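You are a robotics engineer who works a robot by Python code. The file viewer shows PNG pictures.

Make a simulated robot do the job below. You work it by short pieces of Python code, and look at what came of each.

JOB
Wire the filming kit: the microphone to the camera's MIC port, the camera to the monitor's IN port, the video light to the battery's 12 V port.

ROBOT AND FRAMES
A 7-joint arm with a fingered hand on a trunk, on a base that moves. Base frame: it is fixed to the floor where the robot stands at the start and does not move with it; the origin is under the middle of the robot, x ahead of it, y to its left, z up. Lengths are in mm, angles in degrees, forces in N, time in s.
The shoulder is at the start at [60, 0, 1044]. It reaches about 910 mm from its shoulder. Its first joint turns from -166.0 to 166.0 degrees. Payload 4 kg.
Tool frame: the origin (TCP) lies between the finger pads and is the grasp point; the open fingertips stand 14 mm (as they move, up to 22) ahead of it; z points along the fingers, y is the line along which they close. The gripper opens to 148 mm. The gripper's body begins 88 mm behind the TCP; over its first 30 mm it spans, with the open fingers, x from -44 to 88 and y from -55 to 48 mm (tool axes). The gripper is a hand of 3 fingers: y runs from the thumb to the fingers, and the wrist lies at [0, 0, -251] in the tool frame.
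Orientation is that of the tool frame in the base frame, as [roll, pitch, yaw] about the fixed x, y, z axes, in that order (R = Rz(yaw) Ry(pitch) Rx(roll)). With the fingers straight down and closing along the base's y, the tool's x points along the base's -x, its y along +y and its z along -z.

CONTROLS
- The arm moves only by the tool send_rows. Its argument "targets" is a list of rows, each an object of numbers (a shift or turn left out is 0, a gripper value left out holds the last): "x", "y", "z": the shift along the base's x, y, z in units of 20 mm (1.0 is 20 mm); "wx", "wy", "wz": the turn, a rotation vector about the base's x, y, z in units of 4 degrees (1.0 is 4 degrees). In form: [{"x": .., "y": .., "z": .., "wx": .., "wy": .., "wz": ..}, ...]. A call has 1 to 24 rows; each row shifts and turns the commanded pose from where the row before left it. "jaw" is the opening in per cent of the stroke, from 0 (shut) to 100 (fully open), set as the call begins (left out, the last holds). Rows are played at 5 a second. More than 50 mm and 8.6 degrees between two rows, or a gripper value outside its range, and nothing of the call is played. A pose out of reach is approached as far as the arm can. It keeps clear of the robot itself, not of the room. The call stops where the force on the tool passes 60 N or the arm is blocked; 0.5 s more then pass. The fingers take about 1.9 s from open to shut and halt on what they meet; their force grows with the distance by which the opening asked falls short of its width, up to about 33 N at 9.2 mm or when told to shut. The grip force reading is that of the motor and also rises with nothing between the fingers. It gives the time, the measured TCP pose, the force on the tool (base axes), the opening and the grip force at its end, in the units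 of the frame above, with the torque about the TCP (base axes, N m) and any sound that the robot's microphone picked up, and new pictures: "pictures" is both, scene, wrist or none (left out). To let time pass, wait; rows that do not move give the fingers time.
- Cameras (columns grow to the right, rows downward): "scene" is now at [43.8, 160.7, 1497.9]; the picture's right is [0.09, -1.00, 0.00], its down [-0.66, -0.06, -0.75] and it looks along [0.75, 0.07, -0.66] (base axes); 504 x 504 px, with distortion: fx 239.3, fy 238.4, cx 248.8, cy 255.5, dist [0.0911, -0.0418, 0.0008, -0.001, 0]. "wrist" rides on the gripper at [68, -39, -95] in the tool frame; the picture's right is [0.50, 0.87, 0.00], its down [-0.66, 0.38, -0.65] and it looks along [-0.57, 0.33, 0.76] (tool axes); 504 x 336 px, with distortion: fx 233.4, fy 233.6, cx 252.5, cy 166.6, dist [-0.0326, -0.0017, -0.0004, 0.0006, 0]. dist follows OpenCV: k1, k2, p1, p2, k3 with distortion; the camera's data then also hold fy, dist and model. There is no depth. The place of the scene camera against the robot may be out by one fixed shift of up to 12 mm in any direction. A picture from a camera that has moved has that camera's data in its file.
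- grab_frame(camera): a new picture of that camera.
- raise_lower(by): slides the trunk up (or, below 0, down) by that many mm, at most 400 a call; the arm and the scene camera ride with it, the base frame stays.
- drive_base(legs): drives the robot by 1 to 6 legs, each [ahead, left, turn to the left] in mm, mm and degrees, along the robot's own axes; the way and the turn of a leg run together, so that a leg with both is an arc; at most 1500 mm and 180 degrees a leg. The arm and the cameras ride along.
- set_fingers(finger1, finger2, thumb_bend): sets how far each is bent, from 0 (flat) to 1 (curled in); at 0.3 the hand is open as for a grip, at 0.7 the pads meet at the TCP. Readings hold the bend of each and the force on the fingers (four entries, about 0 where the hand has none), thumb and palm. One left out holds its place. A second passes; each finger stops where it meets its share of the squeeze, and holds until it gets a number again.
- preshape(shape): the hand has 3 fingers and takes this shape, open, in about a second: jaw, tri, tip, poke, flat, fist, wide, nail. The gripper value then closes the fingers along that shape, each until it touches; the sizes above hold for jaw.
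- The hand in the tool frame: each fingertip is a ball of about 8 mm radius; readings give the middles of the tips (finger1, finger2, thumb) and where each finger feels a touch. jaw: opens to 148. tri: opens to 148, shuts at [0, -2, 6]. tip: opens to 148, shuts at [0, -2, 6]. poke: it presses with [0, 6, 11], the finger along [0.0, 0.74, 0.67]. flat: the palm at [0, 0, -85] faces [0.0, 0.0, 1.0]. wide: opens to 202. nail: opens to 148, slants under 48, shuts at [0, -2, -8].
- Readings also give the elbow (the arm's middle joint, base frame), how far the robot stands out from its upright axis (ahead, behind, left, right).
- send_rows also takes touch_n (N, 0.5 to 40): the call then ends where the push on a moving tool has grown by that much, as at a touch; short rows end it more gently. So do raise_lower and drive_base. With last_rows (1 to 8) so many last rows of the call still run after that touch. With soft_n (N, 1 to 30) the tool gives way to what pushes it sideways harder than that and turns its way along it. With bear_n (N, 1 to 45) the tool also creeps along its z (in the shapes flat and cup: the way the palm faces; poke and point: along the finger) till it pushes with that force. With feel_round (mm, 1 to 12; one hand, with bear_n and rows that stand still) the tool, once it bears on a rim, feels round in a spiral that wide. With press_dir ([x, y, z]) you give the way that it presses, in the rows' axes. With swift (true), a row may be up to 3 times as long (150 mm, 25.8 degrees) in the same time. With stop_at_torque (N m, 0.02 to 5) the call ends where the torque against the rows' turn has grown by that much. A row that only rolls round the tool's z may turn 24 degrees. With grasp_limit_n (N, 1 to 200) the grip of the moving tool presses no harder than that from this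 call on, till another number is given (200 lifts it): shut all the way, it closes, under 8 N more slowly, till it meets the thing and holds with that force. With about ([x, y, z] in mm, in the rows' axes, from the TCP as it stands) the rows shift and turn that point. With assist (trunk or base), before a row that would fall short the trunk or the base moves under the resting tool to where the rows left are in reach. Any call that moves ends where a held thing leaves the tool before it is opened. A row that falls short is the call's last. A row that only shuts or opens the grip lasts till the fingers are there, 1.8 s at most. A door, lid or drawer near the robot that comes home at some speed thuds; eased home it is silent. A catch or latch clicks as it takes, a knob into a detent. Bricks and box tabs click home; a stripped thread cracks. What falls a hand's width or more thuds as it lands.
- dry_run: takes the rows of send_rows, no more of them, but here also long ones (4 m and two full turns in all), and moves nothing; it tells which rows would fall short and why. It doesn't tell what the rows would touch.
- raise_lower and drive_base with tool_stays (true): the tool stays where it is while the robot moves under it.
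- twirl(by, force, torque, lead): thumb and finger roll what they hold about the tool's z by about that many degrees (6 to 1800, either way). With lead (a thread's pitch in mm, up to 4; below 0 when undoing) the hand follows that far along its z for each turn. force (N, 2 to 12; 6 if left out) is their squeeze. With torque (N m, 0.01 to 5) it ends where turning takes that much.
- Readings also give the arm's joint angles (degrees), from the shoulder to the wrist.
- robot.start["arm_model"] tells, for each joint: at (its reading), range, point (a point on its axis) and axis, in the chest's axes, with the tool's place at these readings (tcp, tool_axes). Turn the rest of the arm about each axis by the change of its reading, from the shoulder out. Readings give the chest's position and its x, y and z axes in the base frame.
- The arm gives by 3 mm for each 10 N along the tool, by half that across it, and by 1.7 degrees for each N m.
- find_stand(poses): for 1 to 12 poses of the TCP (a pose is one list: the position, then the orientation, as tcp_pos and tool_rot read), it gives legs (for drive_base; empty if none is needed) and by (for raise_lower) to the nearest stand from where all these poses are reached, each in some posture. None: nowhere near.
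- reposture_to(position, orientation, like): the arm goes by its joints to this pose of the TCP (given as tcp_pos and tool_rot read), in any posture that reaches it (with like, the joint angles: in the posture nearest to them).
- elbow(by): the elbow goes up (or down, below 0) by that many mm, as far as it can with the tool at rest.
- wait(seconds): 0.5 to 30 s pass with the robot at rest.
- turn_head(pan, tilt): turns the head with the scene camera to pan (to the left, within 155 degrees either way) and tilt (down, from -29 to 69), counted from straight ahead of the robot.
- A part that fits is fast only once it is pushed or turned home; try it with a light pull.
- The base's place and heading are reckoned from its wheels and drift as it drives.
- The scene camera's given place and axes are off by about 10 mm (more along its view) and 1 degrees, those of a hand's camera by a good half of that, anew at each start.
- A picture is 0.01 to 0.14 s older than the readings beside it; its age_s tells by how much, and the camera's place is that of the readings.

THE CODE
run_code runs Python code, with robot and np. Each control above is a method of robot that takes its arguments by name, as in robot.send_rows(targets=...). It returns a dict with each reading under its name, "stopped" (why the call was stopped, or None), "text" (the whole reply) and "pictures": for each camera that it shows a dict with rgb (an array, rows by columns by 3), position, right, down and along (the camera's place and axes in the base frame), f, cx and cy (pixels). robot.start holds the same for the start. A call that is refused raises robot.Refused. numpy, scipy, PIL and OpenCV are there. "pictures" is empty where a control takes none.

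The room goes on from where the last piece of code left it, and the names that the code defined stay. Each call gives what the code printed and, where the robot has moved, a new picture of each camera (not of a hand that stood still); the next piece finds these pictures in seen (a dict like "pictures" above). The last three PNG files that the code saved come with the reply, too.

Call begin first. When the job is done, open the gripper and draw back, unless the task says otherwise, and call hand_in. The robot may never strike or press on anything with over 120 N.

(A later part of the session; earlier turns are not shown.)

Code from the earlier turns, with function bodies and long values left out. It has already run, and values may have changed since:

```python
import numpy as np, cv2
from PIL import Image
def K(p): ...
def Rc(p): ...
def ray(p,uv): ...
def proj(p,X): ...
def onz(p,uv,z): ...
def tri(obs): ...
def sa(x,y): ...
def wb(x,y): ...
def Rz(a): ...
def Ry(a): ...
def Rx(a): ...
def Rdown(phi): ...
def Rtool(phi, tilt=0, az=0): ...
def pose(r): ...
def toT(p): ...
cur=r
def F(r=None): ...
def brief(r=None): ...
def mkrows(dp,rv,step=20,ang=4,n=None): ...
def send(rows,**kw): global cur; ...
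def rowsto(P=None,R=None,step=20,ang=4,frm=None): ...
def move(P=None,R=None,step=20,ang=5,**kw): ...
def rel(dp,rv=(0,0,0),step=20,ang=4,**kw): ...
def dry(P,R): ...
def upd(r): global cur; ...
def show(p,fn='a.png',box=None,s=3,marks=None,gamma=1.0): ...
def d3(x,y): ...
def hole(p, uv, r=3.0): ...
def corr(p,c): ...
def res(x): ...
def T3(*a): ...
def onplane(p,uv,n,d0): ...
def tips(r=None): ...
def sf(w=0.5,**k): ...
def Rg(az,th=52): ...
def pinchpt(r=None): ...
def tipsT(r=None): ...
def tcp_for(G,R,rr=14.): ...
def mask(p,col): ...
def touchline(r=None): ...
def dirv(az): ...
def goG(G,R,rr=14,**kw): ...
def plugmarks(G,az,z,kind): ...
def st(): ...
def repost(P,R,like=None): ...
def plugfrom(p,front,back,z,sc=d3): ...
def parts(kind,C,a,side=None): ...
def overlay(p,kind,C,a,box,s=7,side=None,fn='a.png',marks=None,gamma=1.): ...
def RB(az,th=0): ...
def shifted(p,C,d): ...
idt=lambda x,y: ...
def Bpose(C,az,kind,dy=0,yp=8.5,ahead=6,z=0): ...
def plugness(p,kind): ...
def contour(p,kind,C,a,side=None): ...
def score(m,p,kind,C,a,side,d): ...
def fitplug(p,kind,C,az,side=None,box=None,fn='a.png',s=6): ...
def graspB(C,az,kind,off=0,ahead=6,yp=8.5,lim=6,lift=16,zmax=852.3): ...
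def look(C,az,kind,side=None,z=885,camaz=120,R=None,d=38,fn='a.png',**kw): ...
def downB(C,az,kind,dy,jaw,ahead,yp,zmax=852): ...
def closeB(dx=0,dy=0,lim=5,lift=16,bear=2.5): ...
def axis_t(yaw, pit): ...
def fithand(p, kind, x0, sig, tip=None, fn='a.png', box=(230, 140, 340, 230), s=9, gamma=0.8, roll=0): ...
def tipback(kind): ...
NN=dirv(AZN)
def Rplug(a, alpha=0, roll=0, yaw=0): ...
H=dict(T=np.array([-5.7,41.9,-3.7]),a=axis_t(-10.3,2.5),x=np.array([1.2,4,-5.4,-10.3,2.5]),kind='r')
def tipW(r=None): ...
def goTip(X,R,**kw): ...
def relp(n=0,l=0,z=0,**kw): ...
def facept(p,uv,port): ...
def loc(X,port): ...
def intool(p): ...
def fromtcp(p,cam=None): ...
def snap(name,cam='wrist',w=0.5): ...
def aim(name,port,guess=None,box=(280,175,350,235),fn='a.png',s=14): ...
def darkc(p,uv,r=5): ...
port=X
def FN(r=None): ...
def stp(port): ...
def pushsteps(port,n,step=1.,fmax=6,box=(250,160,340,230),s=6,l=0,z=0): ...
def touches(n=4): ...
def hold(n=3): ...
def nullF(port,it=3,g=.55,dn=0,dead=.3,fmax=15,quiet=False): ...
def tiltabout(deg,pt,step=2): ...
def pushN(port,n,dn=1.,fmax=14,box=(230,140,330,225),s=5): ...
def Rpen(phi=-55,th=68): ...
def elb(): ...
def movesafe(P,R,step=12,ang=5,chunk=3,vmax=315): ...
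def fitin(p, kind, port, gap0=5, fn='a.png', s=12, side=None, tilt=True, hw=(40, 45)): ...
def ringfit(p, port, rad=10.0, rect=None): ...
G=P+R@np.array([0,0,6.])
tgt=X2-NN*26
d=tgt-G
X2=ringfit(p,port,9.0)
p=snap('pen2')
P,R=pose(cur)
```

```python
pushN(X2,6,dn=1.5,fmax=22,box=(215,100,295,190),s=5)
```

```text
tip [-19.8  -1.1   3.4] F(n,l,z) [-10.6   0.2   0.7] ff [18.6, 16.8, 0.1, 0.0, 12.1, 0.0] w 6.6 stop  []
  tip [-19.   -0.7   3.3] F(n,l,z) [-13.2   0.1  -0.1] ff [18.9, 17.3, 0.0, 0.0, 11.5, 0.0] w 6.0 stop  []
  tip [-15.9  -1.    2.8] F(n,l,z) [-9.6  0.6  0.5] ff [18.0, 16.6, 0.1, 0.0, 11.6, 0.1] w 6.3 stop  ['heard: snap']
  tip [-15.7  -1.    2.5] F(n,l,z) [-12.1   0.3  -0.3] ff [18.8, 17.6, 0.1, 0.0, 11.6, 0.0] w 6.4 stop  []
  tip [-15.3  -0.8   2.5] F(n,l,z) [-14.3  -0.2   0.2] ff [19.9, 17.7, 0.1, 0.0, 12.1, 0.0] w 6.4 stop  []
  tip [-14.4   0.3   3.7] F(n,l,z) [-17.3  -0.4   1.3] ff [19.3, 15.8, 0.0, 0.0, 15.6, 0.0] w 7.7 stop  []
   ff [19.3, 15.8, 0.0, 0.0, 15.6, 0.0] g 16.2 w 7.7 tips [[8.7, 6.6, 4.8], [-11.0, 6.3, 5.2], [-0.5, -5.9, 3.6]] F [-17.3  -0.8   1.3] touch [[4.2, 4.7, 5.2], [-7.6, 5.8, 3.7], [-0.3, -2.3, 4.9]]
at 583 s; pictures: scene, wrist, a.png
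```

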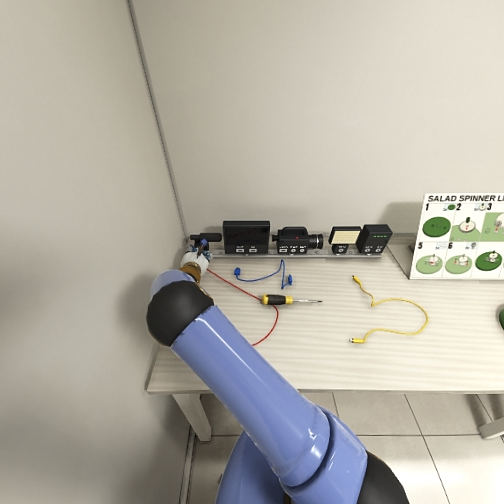

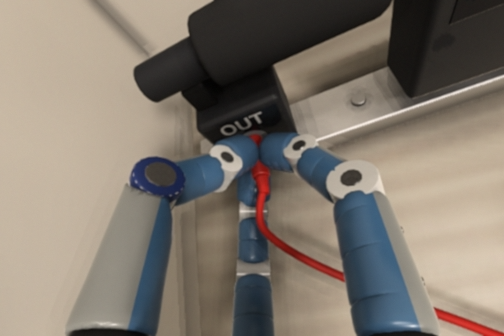

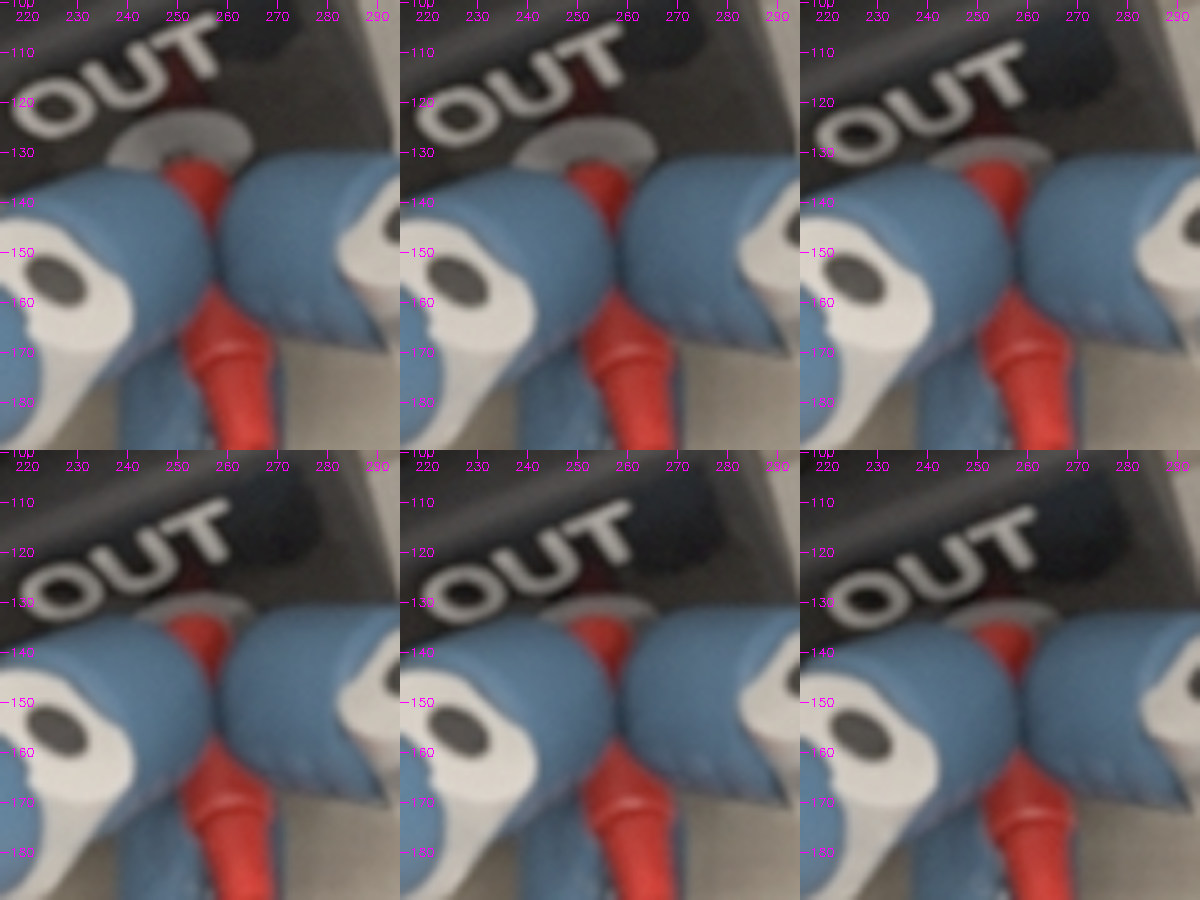

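```python
def heard(): return [l for l in cur['text'].split('\n') if 'heard' in l]
for i in range(14):
    f=FN()
    if f[0]>1.8: break
    dn=-np.clip((2.2-f[0])*.33,.4,2.5); nullF(X2,1,dn=dn)
nullF(X2,1,dn=.8)
send([{}]*6,jaw=26); brief(); st()
relp(n=-14,z=3,step=4)
p=snap('done1'); X3=ringfit(p,X2,9.0); x=fitin(p,'r',X3,0)
```

```text
tip [-14.8   0.1   3.9] F(n,l,z) [-12.1   0.8  -1.1] ff [18.4, 16.2, 0.0, 0.0, 13.8, 0.0] w 7.7 stop  []
  tip [-15.3  -0.    2.7] F(n,l,z) [-6.3  0.6 -0.9] ff [17.2, 15.4, 0.0, 0.1, 12.7, 0.0] w 6.8 stop  []
  tip [-15.3   0.    2. ] F(n,l,z) [-3.2  0.4  0.9] ff [16.5, 15.1, 0.0, 0.0, 12.9, 0.0] w 6.7 stop  []
  tip [-15.6   0.1   2.5] F(n,l,z) [ 1.3  0.1 -0.8] ff [16.3, 15.1, 0.0, 0.0, 11.1, 0.0] w 6.7 stop  []
  tip [-15.6   0.2   2.5] F(n,l,z) [ 1.2 -0.8 -0.4] ff [16.5, 15.1, 0.0, 0.1, 11.1, 0.1] w 6.7 stop  []
  tip [-15.8   0.2   2.2] F(n,l,z) [ 2.1 -0.4  0.6] ff [16.5, 14.9, 0.0, 0.1, 12.2, 0.1] w 6.6 stop  []
  tip [-15.9  -0.1   2.3] F(n,l,z) [3.5 0.9 0. ] ff [16.3, 15.9, 0.0, 0.0, 11.3, 0.0] w 6.7 stop  []
t593 stop: None P [858.3 332.9 905.7] z [0.93, 0.02, -0.38] F [-0.3  0.1 -0.3] w 37.3 g 0.0 ff [0.0, 0.0, 0.0, 0.0, 2.6, 0.0] J [-56, 60, -26, 86, 62, -28, 125] 
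   ff [0.0, 0.0, 0.0, 0.0, 2.6, 0.0] g 0.0 w 37.3 tips [[23.4, 14.2, 5.7], [-22.7, 13.5, 5.8], [0.0, -25.7, 5.8]] F [-0.3  0.1 -0.3] touch [None, None, [4.9, -28.6, 13.9]]
ring [881.3 332.9 901.3] r 9.25 q 0.24
gap,l,z,yaw,pitch [ 0.4 -0.2  0.1  1.4  0.2]
at 595 s; pictures: scene, wrist, a.png
```

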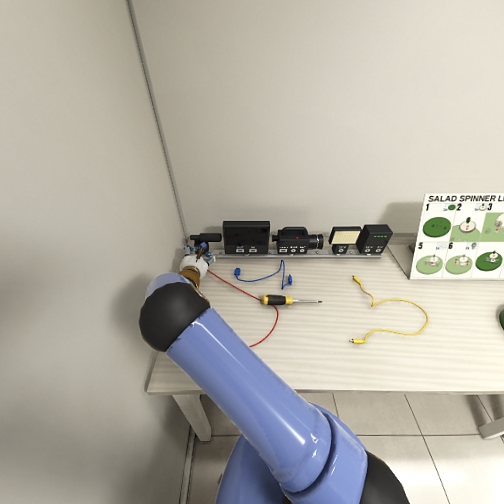

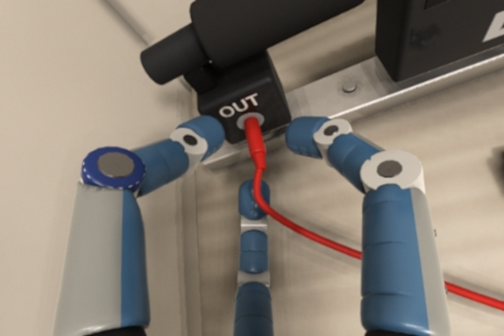

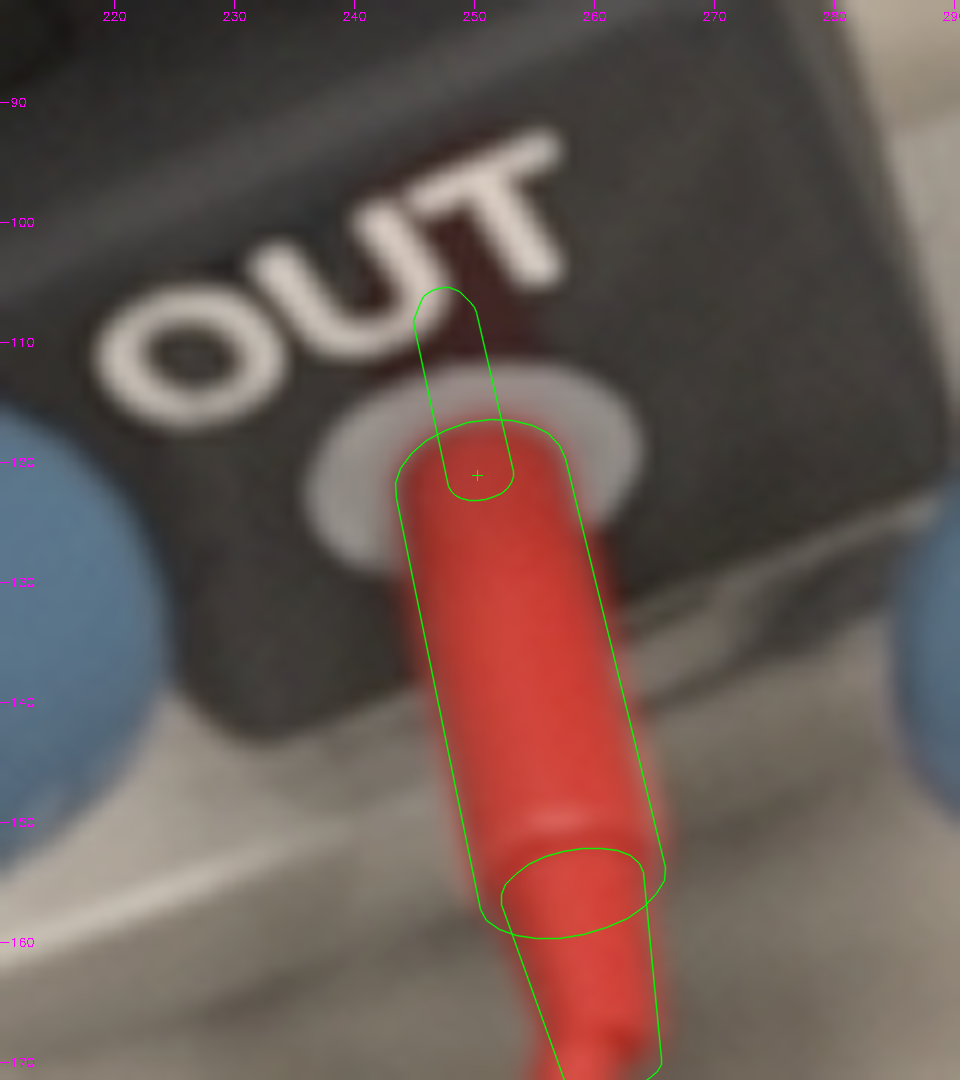

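```python
P,R=pose(cur)
movesafe(np.array([775,330,918.]),R,step=10)
p=snap('back'); show(p,'a.png',None,2,gamma=.8)
```

```text
elbow [ 355.1  247.8 1269.4]
t597 stop: None P [773.7 330.9 918. ] z [0.93, 0.02, -0.38] F [-0.3 -0.3 -0.3] w 37.6 g 0.1 ff [0.1, 0.0, 0.1, 0.1, 0.0, 0.0] J [-63, 52, -24, 103, 60, -37, 131]
at 598 s; pictures: scene, wrist, a.png
```

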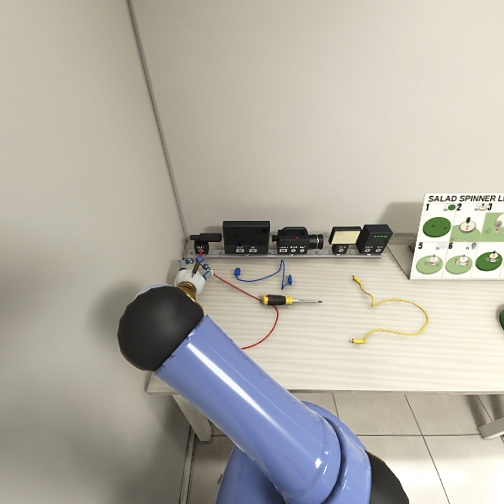

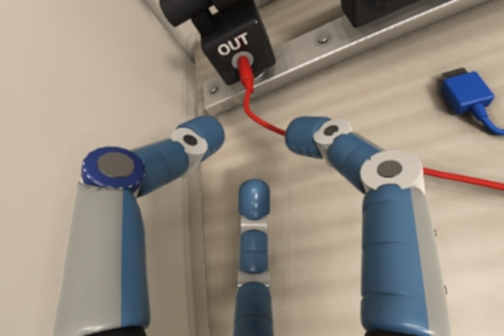

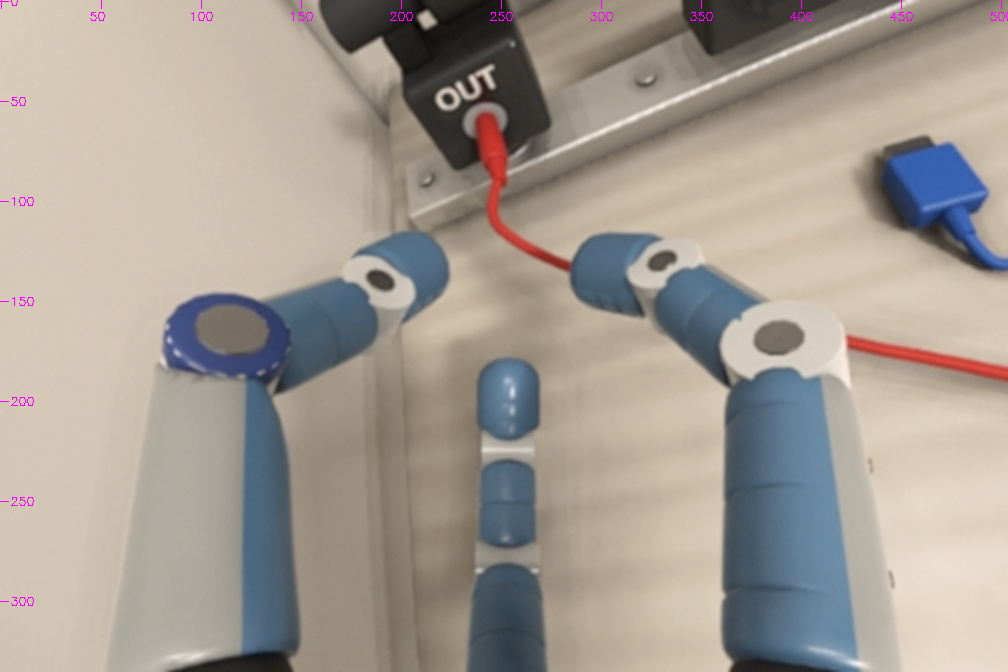

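```python
P,R=pose(cur)
ok=movesafe(np.array([760,290,985.]),Rpen(-55,55),step=15)
if ok: ok=movesafe(np.array([740,100,980.]),Rtool(0,10,0),step=20,ang=6)
send([{}]*6,jaw=60)
p=snap('sv'); show(p,'a.png',None,2,gamma=.8)
show(snap('sc','scene',0),'c.png',(140,200,460,400),4)
```

```text
elbow [ 326.7  197.6 1342.5]
t600 stop: None P [760.9 291.2 985.4] z [0.82, 0.02, -0.57] F [0.  0.2 0.3] w 37.3 g 0.1 ff [0.0, 0.0, 0.0, 0.1, 0.1, 0.1] J [-66, 37, -32, 108, 78, -17, 106] 
elbow [ 433.   -46.3 1348.5]
t604 stop: None P [739.7  98.9 979.3] z [0.17, -0.0, -0.99] F [-0.4 -0.8  0.4] w 37.3 g 0.0 ff [0.0, 0.0, 0.0, 0.0, 0.0, 0.0] J [18, 36, 42, 92, 147, -54, -55]
at 607 s; pictures: scene, wrist, a.png, c.png
```

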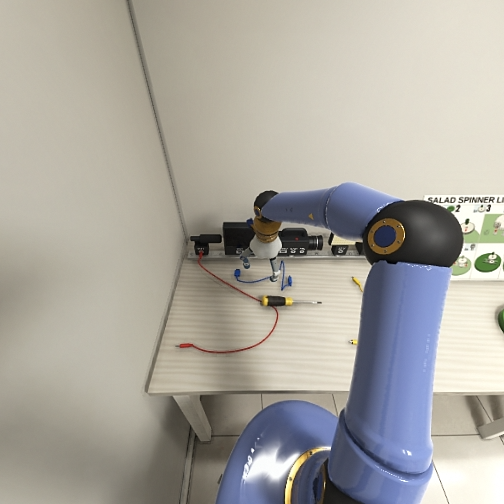

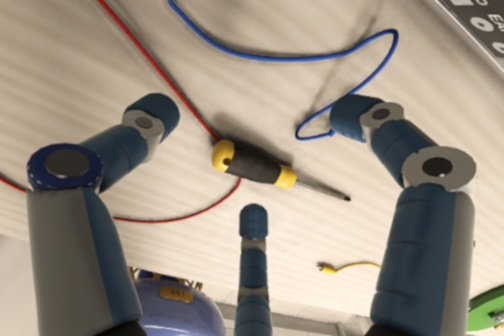

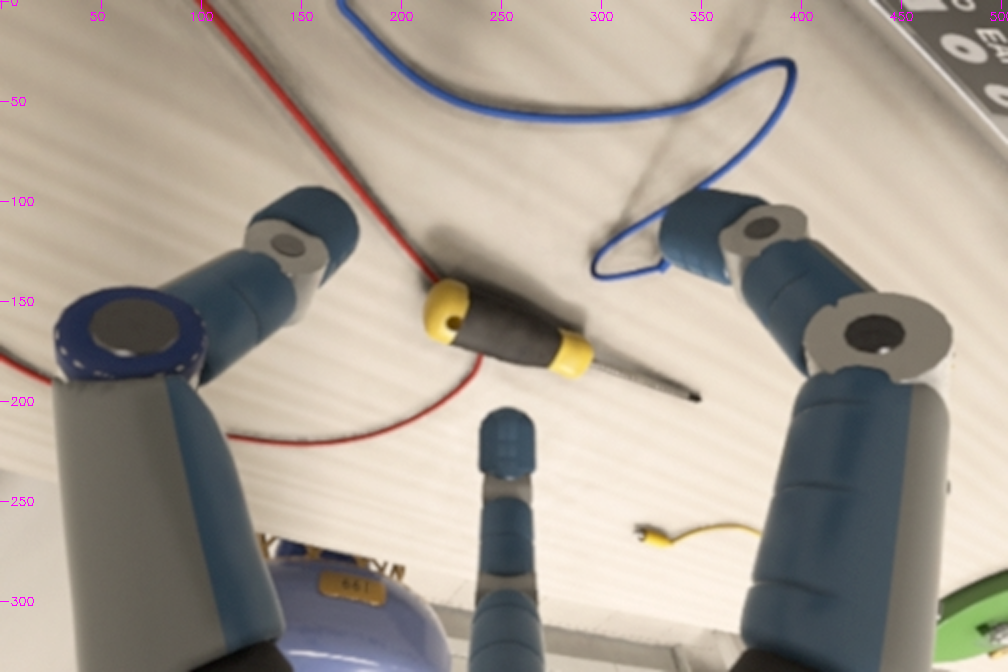

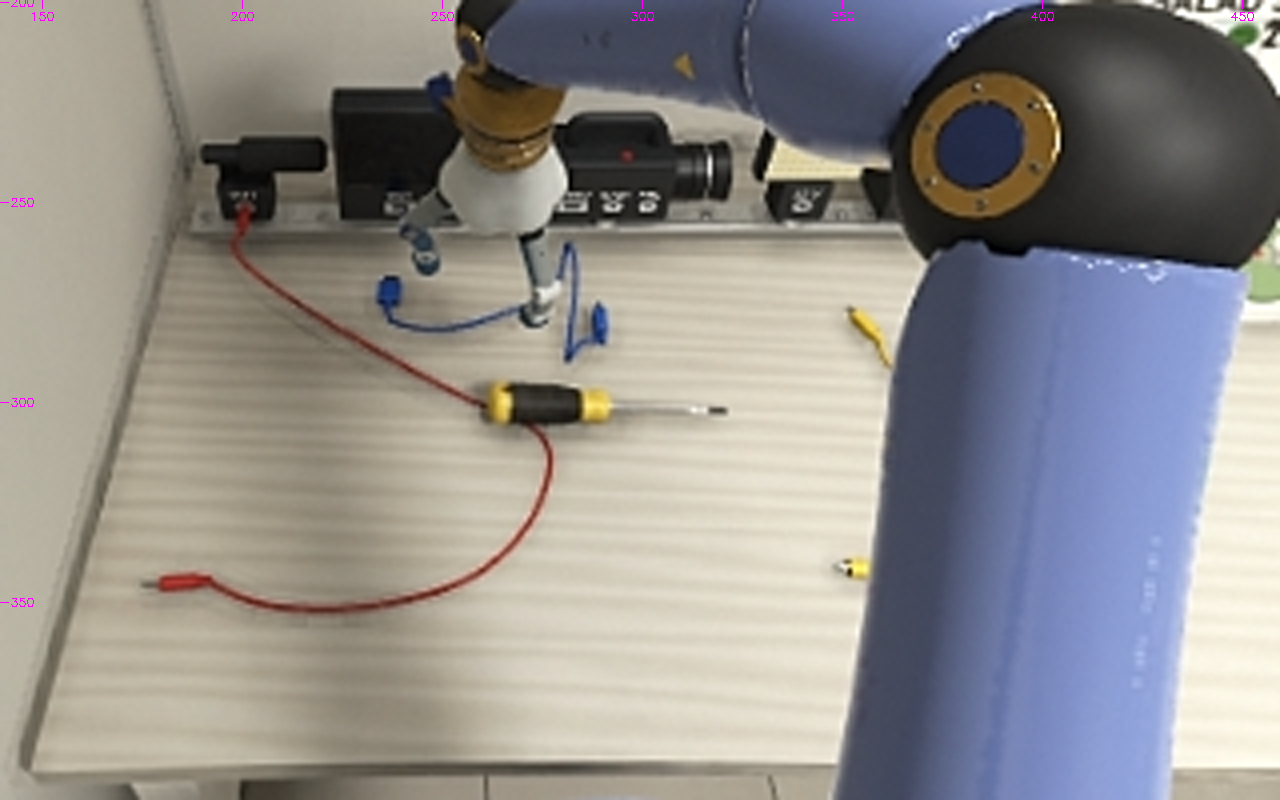

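```python
am=robot.start['arm_model']; print(am if not isinstance(am,dict) else {k:(v if k!='joints' else [(j['at'],j['range']) for j in v]) for k,v in am.items()})
repost([735,70,975],Rtool(90,0),like=[0,36,0,92,0,54,-20])
p=snap('sv2'); show(p,'a.png',None,2,gamma=.8); print(elb())
```

```text
{'at': [26.65, -10.84, 2.72, 102.39, 0.51, 88.44, -113.99], 'range': [[-164.0, 164.0], [-84.0, 118.0], [-147.0, 147.0], [2.0, 147.0], [-164.0, 164.0], [-115.0, 115.0], [-172.0, 172.0]], 'point': [[60.0, 0.0, -161.7], [60.0, -0.1, 0.2], [43.0, 8.5, 99.4], [36.2, 13.8, 337.6], [131.8, -28.4, 371.3], [332.6, -117.7, 365.3], [332.6, -117.7, 295.3]], 'axis': [[0.0, 0.0001, -1.0], [0.4485, 0.8938, 0.0], [-0.1681, 0.0843, 0.9822], [0.4063, 0.9137, -0.0089], [0.9133, -0.4063, -0.0274], [0.4065, 0.9137, 0.0001], [-0.0001, 0.0001, -1.0]], 'slides': [False, False, False, False, False, False, False], 'tcp': [332.6, -117.7, 114.6], 'tool_axes': [[-1.0, 0.0, 0.0001], [0.0, 1.0, 0.0001], [-0.0001, 0.0001, -1.0]]}
t611 stop: None P [735.   70.4 975.1] z [0.0, -0.0, -1.0] F [ 0.5  0.1 -0.2] w 89.5 g 0.0 ff [0.1, 0.0, 0.0, 0.1, 0.0, 0.0] J [-15, 35, -11, 84, 7, 62, 3] 
[ 432.2   51.2 1348.7]
at 612 s; pictures: scene, wrist, a.png
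```

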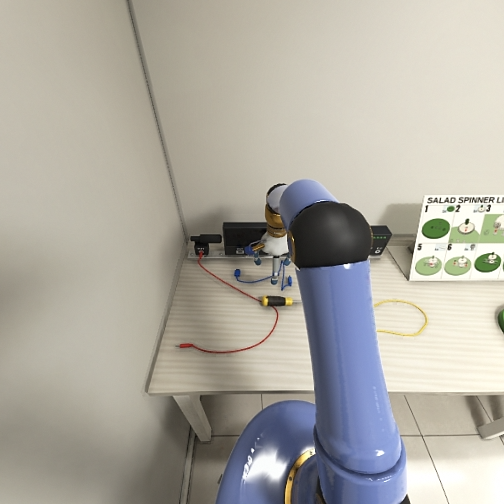

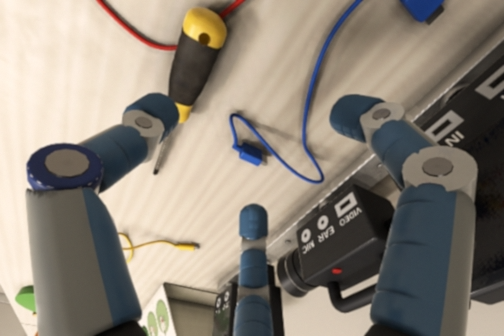

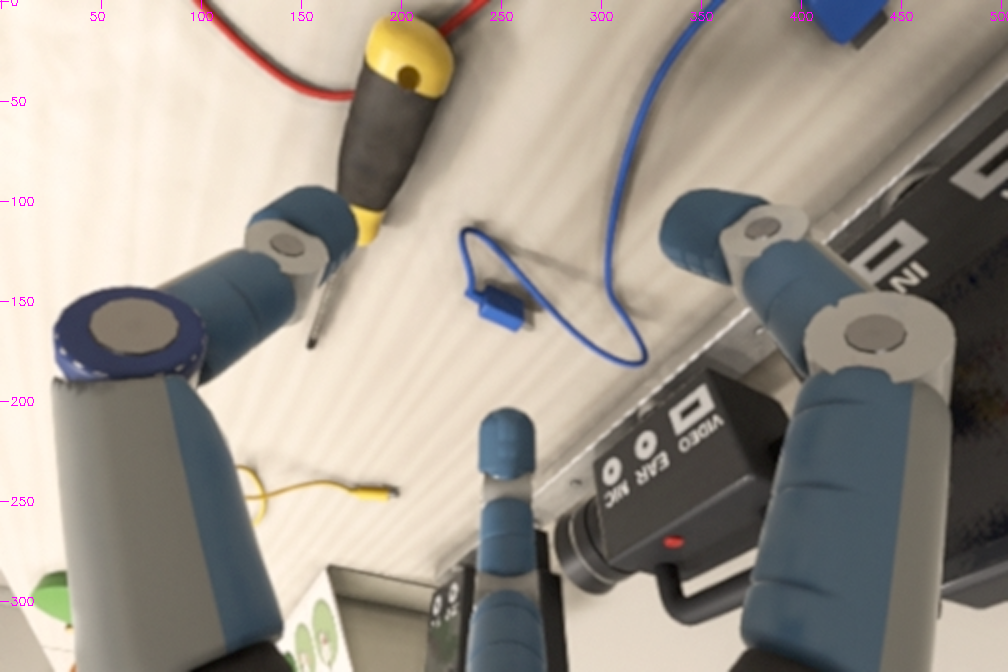

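```python
upd(robot.preshape(shape='poke')); print(cur['fingertips'])
move([775,-22,915],Rtool(180,0),step=12,ang=6); brief()
p=snap('b2a'); show(p,'b.png',None,2,gamma=.8)
C,az=fitplug(p,'b',np.array([770,5,859.2]),0,side=np.array([0,0,1.]))
```

```text
[[14.5, 8.9, -30.2], [-16.3, 9.0, -29.3], [0.2, 5.0, 4.2]]
t617 stop: None P [775.2 -22.8 915.3] z [-0.01, 0.0, -1.0] F [-0.6  0.7  0.1] w 0.1 g 0.1 ff [0.0, 0.1, 0.0, 0.1, 0.0, 0.0] J [8, 46, 9, 76, -8, 59, -88] 
fit [775.2  -2.7 859.2] az 0.3 score 90 moved [ 5.2 -7.7  0. ]
at 617 s; pictures: scene, wrist, b.png, a.png
```

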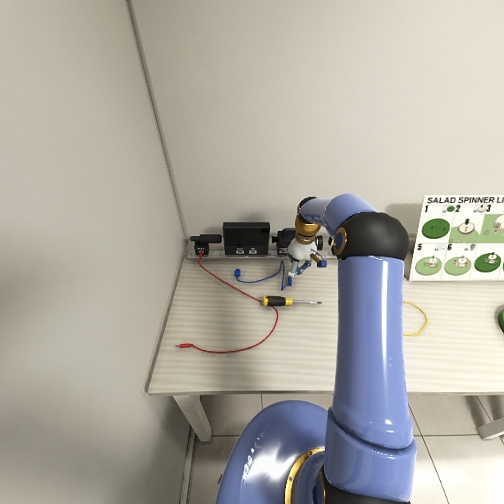

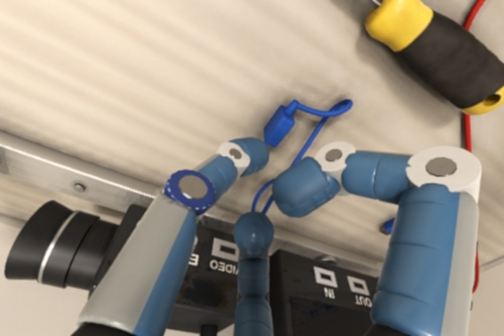

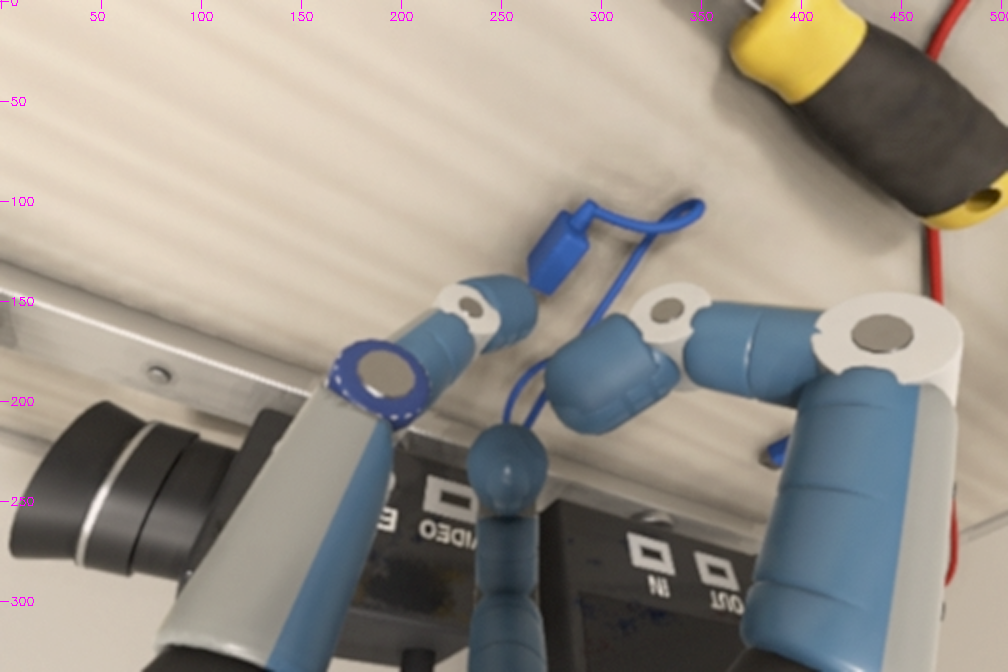

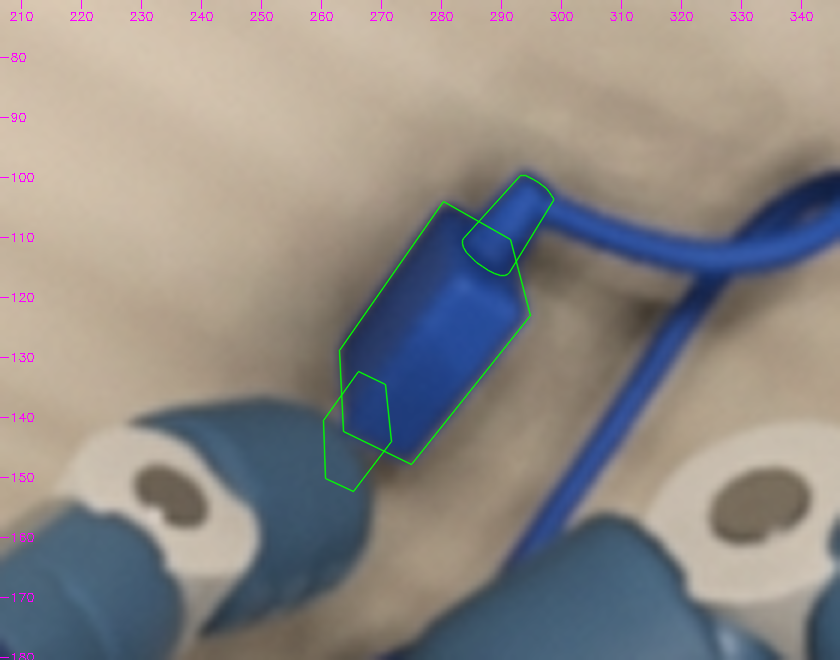

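```python
R=Rtool(180,0); tipc=np.array([0.2,5.5,0])
P=np.array([C[0]-1,C[1]-1.5,888])-R@tipc
move(P,R,step=6); rel([0,0,-14],step=1.5,touch_n=1.0); brief(); st()
ims=[show(snap('t',w=0),None,(200,90,330,200),3,gamma=.8)]
if cur['stopped']:
    rel([0,0,-.5])
    for i in range(5):
        rel([0,-4,0],step=2); hold(1); print(pose(cur)[0],F(),cur['finger forces'],cur.get('touch'))
        ims.append(show(snap('t',w=0),None,(200,90,330,200),3,gamma=.8))
    Image.fromarray(np.vstack([np.hstack(ims[:3]),np.hstack(ims[3:])])).save('a.png')
```

```text
STOPPED stopped in row 3: the force on the tool changed by as much as was asked; the commanded pose now lies on the row's line, as far along as the tool got
t620 stop: stopped in row 3: the force on the tool changed by as much as was asked; the commanded pose now lies on the row's line, as far along as the tool got P [774.2  -9.5 887.2] z [0.0, -0.0, -1.0] F [-0.9  0.8  1.5] w 0.1 g 0.0 ff [0.0, 0.1, 0.0, 0.0, 0.5, 0.1] J [7, 48, 9, 78, -8, 55, -86] 
   ff [0.0, 0.1, 0.0, 0.0, 0.5, 0.1] g 0.0 w 0.1 tips [[17.2, 9.2, -32.1], [-16.3, 8.5, -32.2], [-0.2, 0.3, 6.7]] F [-0.9  0.8  1.5] touch [None, None, [2.0, 0.1, 15.8]]
[773.9 -14.  885.5] [-0.2 -0.2  0.5] [0.1, 0.0, 0.0, 0.0, 0.0, 0.0] None
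[774.1 -18.4 885.8] [ 0.3  0.  -0.4] [0.0, 0.0, 0.1, 0.1, 0.0, 0.1] None
[774.5 -24.1 885.5] [0.2 0.3 0.3] [0.1, 0.0, 0.0, 0.0, 0.0, 0.0] None
[773.9 -25.1 886.5] [ 0.4  0.3 -0.1] [0.1, 0.1, 0.1, 0.0, 0.1, 0.1] None
[773.5 -29.7 886. ] [-0.1 -0.2  0.2] [0.0, 0.1, 0.1, 0.0, 0.0, 0.0] None
at 625 s; pictures: scene, wrist, a.png
```

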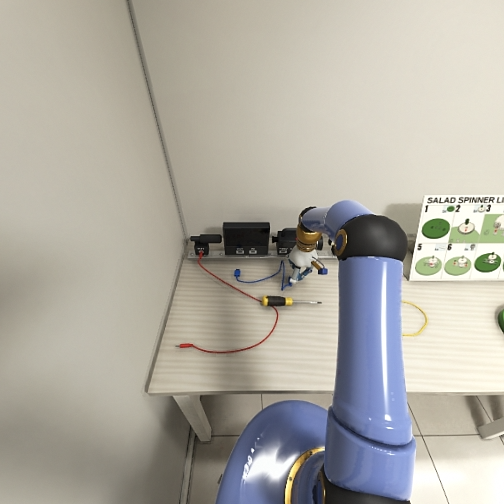

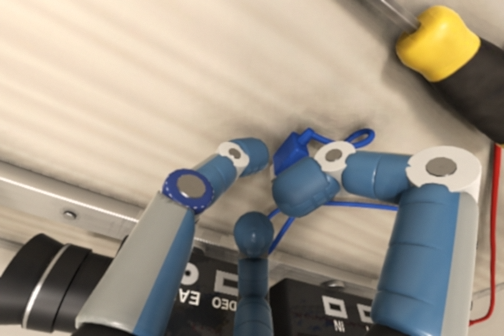

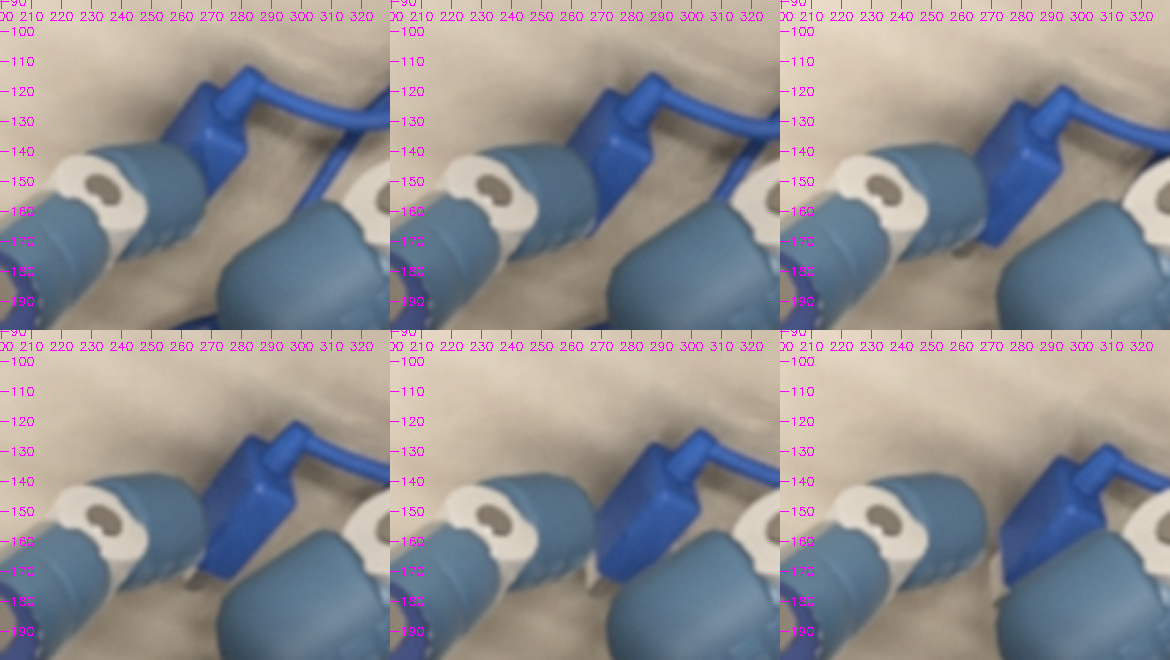

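```python
rel([0,0,8],step=4)
p=snap('b2b'); C,az=fitplug(p,'b',C,az,side=np.array([0,0,1.]),fn='b.png'); print(cur['fingertips'])
P=np.array([C[0]-1,C[1]+1.0,892])
move(P,R,step=6); rel([0,0,-14],step=1.2,touch_n=1.8); brief(); st()
ims=[show(snap('t',w=0),None,(200,90,330,200),3,gamma=.8)]
if cur['stopped']:
    for i in range(5):
        rel([0,-4,-.3],step=2); hold(1); print(pose(cur)[0],F(),cur['finger forces'],cur.get('touch'))
        ims.append(show(snap('t',w=0),None,(200,90,330,200),3,gamma=.8))
    Image.fromarray(np.vstack([np.hstack(ims[:3]),np.hstack(ims[3:])])).save('a.png')
```

```text
fit [773.7  -3.3 859.2] az 2.3 score 93 moved [-1.5 -0.5  0. ]
[[17.2, 9.2, -32.1], [-16.3, 8.5, -32.2], [-0.2, 0.3, 6.7]]
STOPPED stopped in row 8: the force on the tool changed by as much as was asked; the commanded pose now lies on the row's line, as far along as the tool got
t630 stop: stopped in row 8: the force on the tool changed by as much as was asked; the commanded pose now lies on the row's line, as far along as the tool got P [774.4  -3.9 885.9] z [-0.0, 0.0, -1.0] F [-0.   0.4  0.9] w 0.1 g 0.1 ff [0.0, 0.0, 0.0, 0.1, 1.0, 0.0] J [6, 48, 9, 78, -8, 55, -85] 
   ff [0.0, 0.0, 0.0, 0.1, 1.0, 0.0] g 0.1 w 0.1 tips [[17.2, 9.2, -32.1], [-16.3, 8.5, -32.2], [-0.2, 0.3, 6.7]] F [-0.   0.4  0.9] touch [None, None, [-1.1, 1.4, 14.7]]
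[773.9  -7.2 885.8] [0.2 0.5 1.7] [0.1, 0.1, 0.1, 0.1, 1.9, 0.0] [None, None, [-0.4, 2.5, 15.4]]
[773.5 -11.8 885.8] [-0.3 -0.4  3.9] [0.0, 0.0, 0.0, 0.0, 3.8, 0.0] [None, None, [1.1, 0.8, 15.2]]
[773.5 -17.  887.1] [-0.1 -1.1  3.1] [0.0, 0.0, 0.0, 0.0, 2.2, 0.1] [None, None, [1.6, 0.8, 14.7]]
[775.1 -19.1 885.5] [ 0.5 -0.3 -0.5] [0.0, 0.0, 0.1, 0.1, 0.2, 0.1] None
[774.1 -23.  884.2] [0.6 0.4 0.1] [0.1, 0.0, 0.0, 0.1, 0.0, 0.1] None
at 638 s; pictures: scene, wrist, b.png, a.png
```

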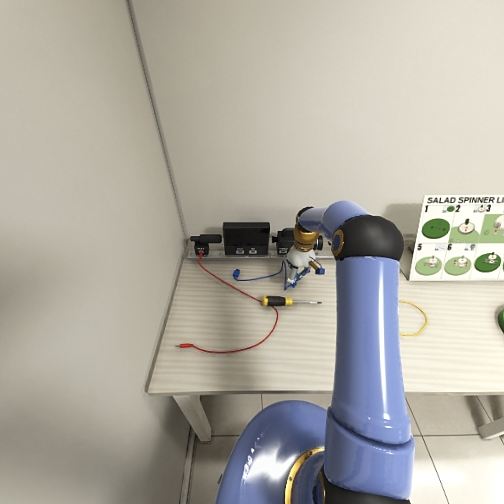

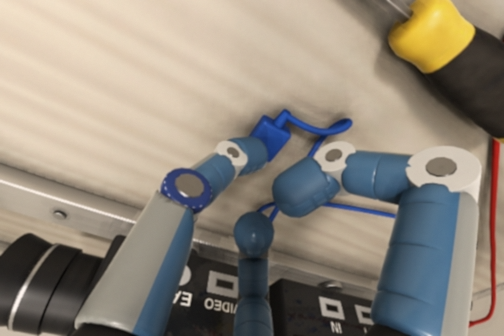

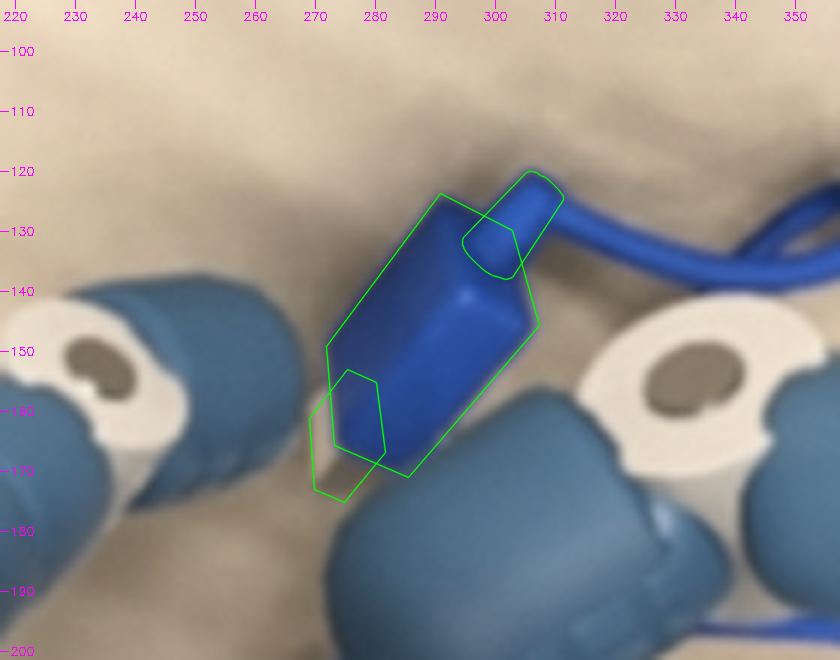

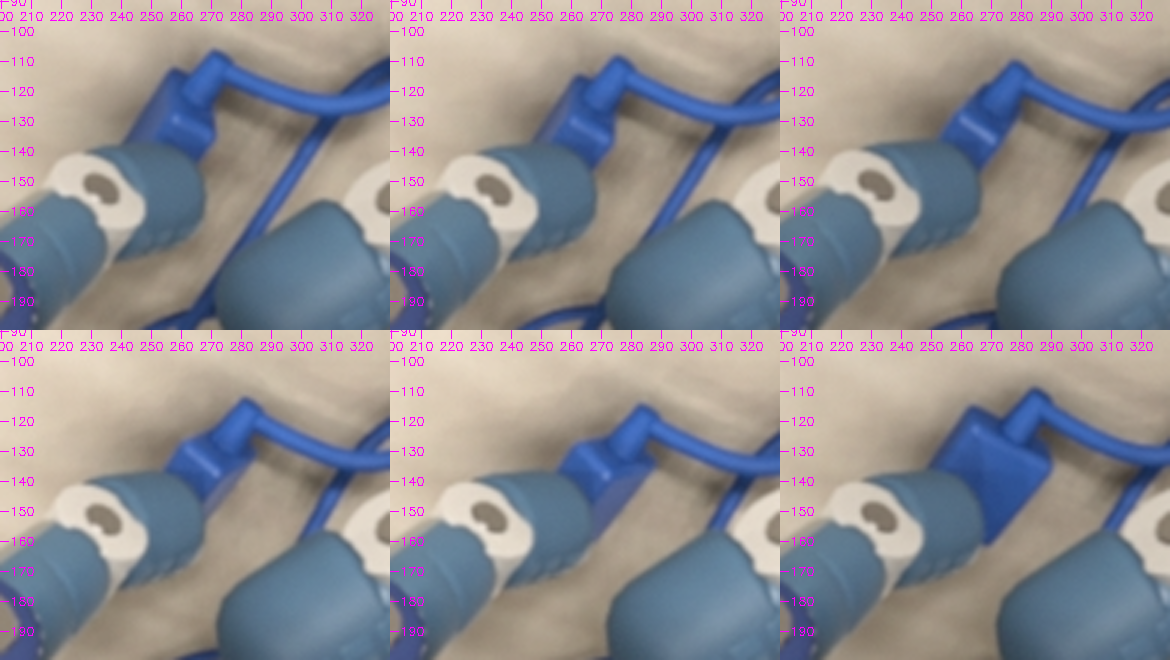

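```python
rel([0,0,25],step=8)
p=snap('b2c'); Cb2,azb2=fitplug(p,'b',np.array([774,-17,855.]),0,fn='b.png')
rel([-30,0,55],step=15)
upd(robot.preshape(shape='nail')); send([{}]*5,jaw=14)
sc=snap('sc','scene',0); print(onz(sc,(186,344.7),854.5))
movesafe(np.array([600,220,965.]),RB(94),step=20)
movesafe(np.array([570,310,905.]),RB(94),step=12)
p=snap('r2'); show(p,'c.png',None,2,gamma=.8)
C,az=fitplug(p,'r',np.array([531,331,854.55]),94)
```

```text
fit [774.5 -14.5 855. ] az 0.0 score 108 moved [0.5 2.5 0. ]
[513.  333.9 854.5]
elbow [ 377.5   57.6 1383.3]
t650 stop: None P [600.3 220.6 963.2] z [-0.0, -0.0, -1.0] F [-0.9  0.2  0.1] w 20.6 g 0.0 ff [0.1, 0.0, 0.0, 0.0, 0.1, 0.1] J [-16, 24, 18, 105, -9, 52, -57] 
elbow [ 396.7  111.3 1354. ]
t654 stop: None P [568.5 309.9 906.9] z [0.0, 0.0, -1.0] F [0.3 0.3 0.3] w 20.6 g 0.1 ff [0.0, 0.0, 0.1, 0.1, 0.0, 0.0] J [-28, 34, 17, 102, -13, 46, -43] 
fit [531.9 332.4 854.5] az 94.1 score 95 moved [0.9 1.4 0. ]
at 654 s; pictures: scene, wrist, b.png, c.png, a.png
```

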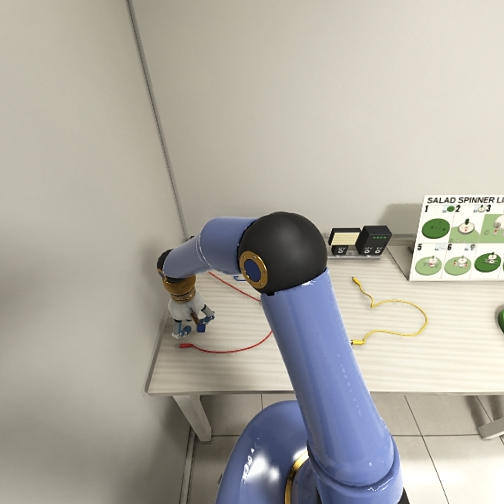

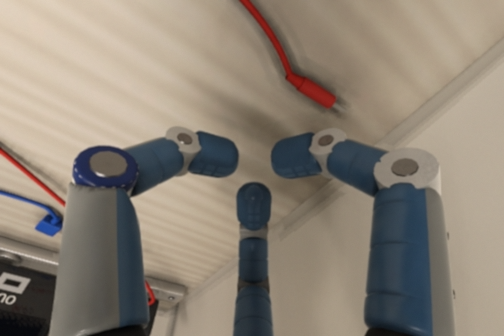

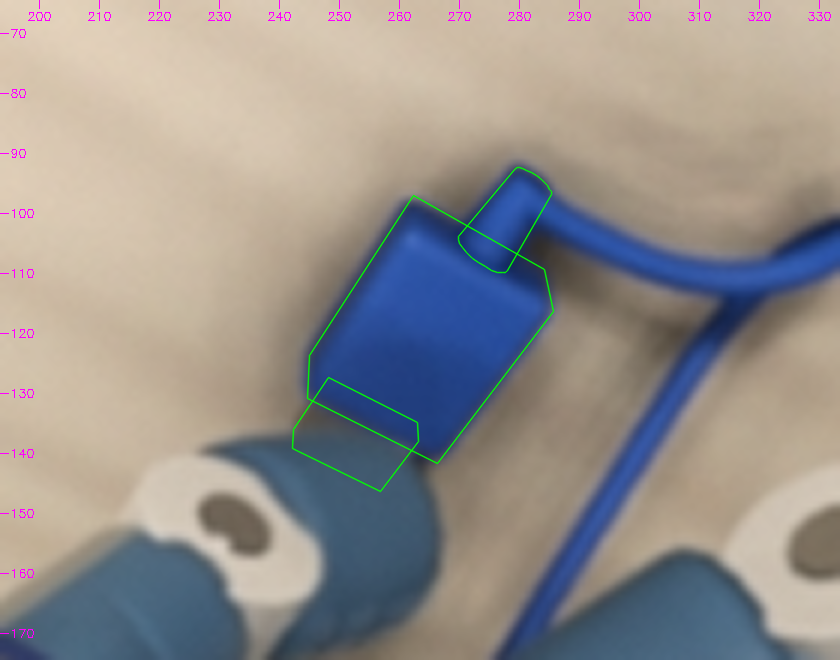

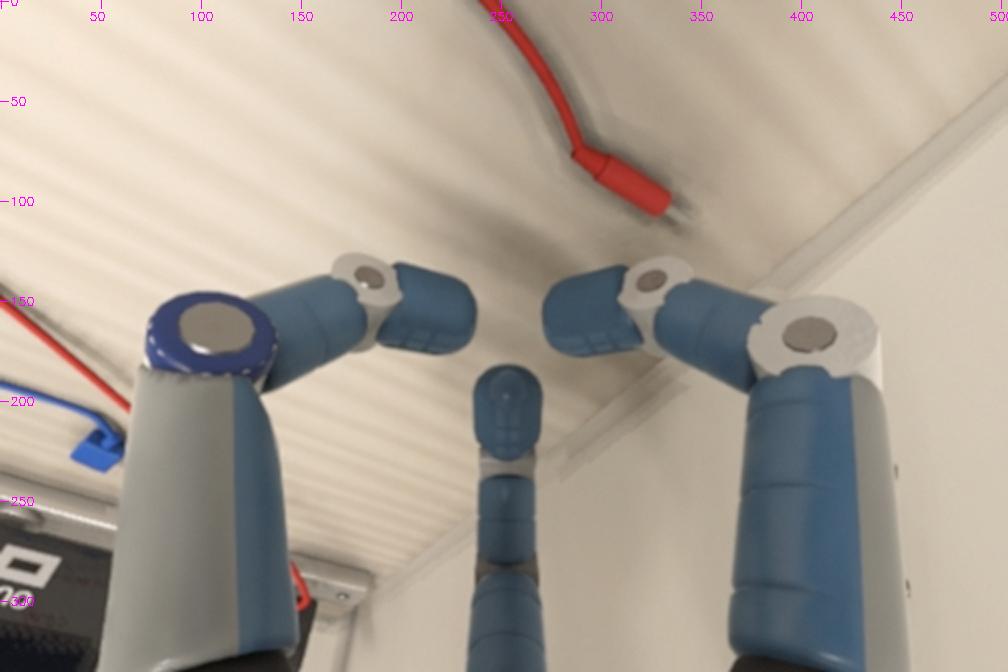

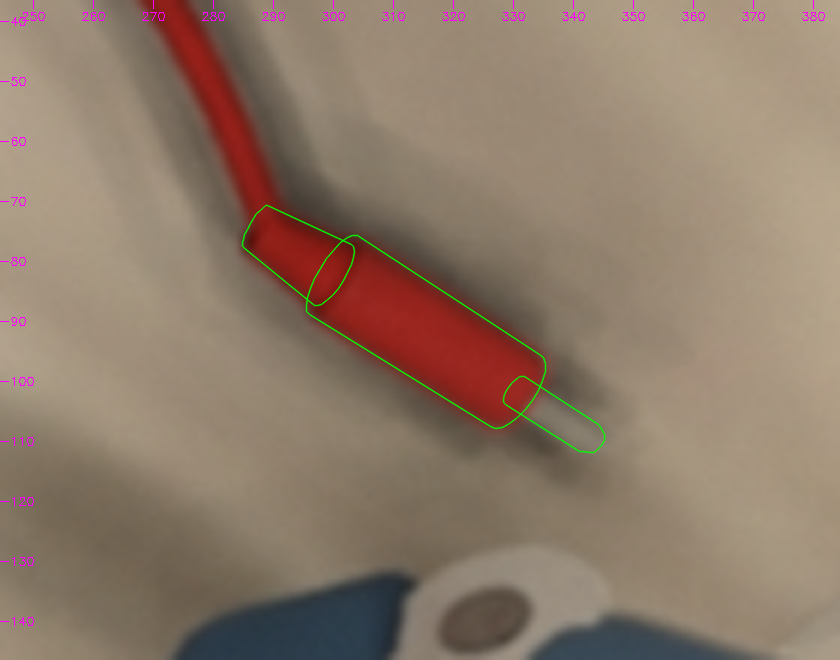

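```python
ok=downB(C,az,'r',18,14,5,6); print(ok)
```

```text
STOPPED stopped in row 11: the force on the tool changed by as much as was asked; the commanded pose now lies on the row's line, as far along as the tool got
t659 stop: stopped in row 11: the force on the tool changed by as much as was asked; the commanded pose now lies on the row's line, as far along as the tool got P [535.8 320.2 849. ] z [-0.0, 0.0, -1.0] F [ 0.3 -0.3 -0.2] w 20.6 g 0.0 ff [0.0, 0.0, 0.0, 0.1, 0.6, 0.0] J [-30, 38, 19, 107, -19, 38, -52] 
   ff [0.0, 0.0, 0.0, 0.1, 0.6, 0.0] g 0.0 w 20.6 tips [[15.5, 8.6, -7.9], [-16.1, 9.2, -8.1], [0.3, -17.3, -7.5]] F [ 0.3 -0.3 -0.2] touch [None, None, [0.2, -18.0, 0.4]]
t661 stop: None P [533.7 318.5 850.2] z [-0.01, 0.0, -1.0] F [1.2 0.5 0.1] w 20.6 g 0.0 ff [0.1, 0.0, 0.0, 0.0, 0.1, 0.0] J [-33, 38, 15, 107, -15, 37, -37] 
True
at 662 s; pictures: scene, wrist, a.png
```

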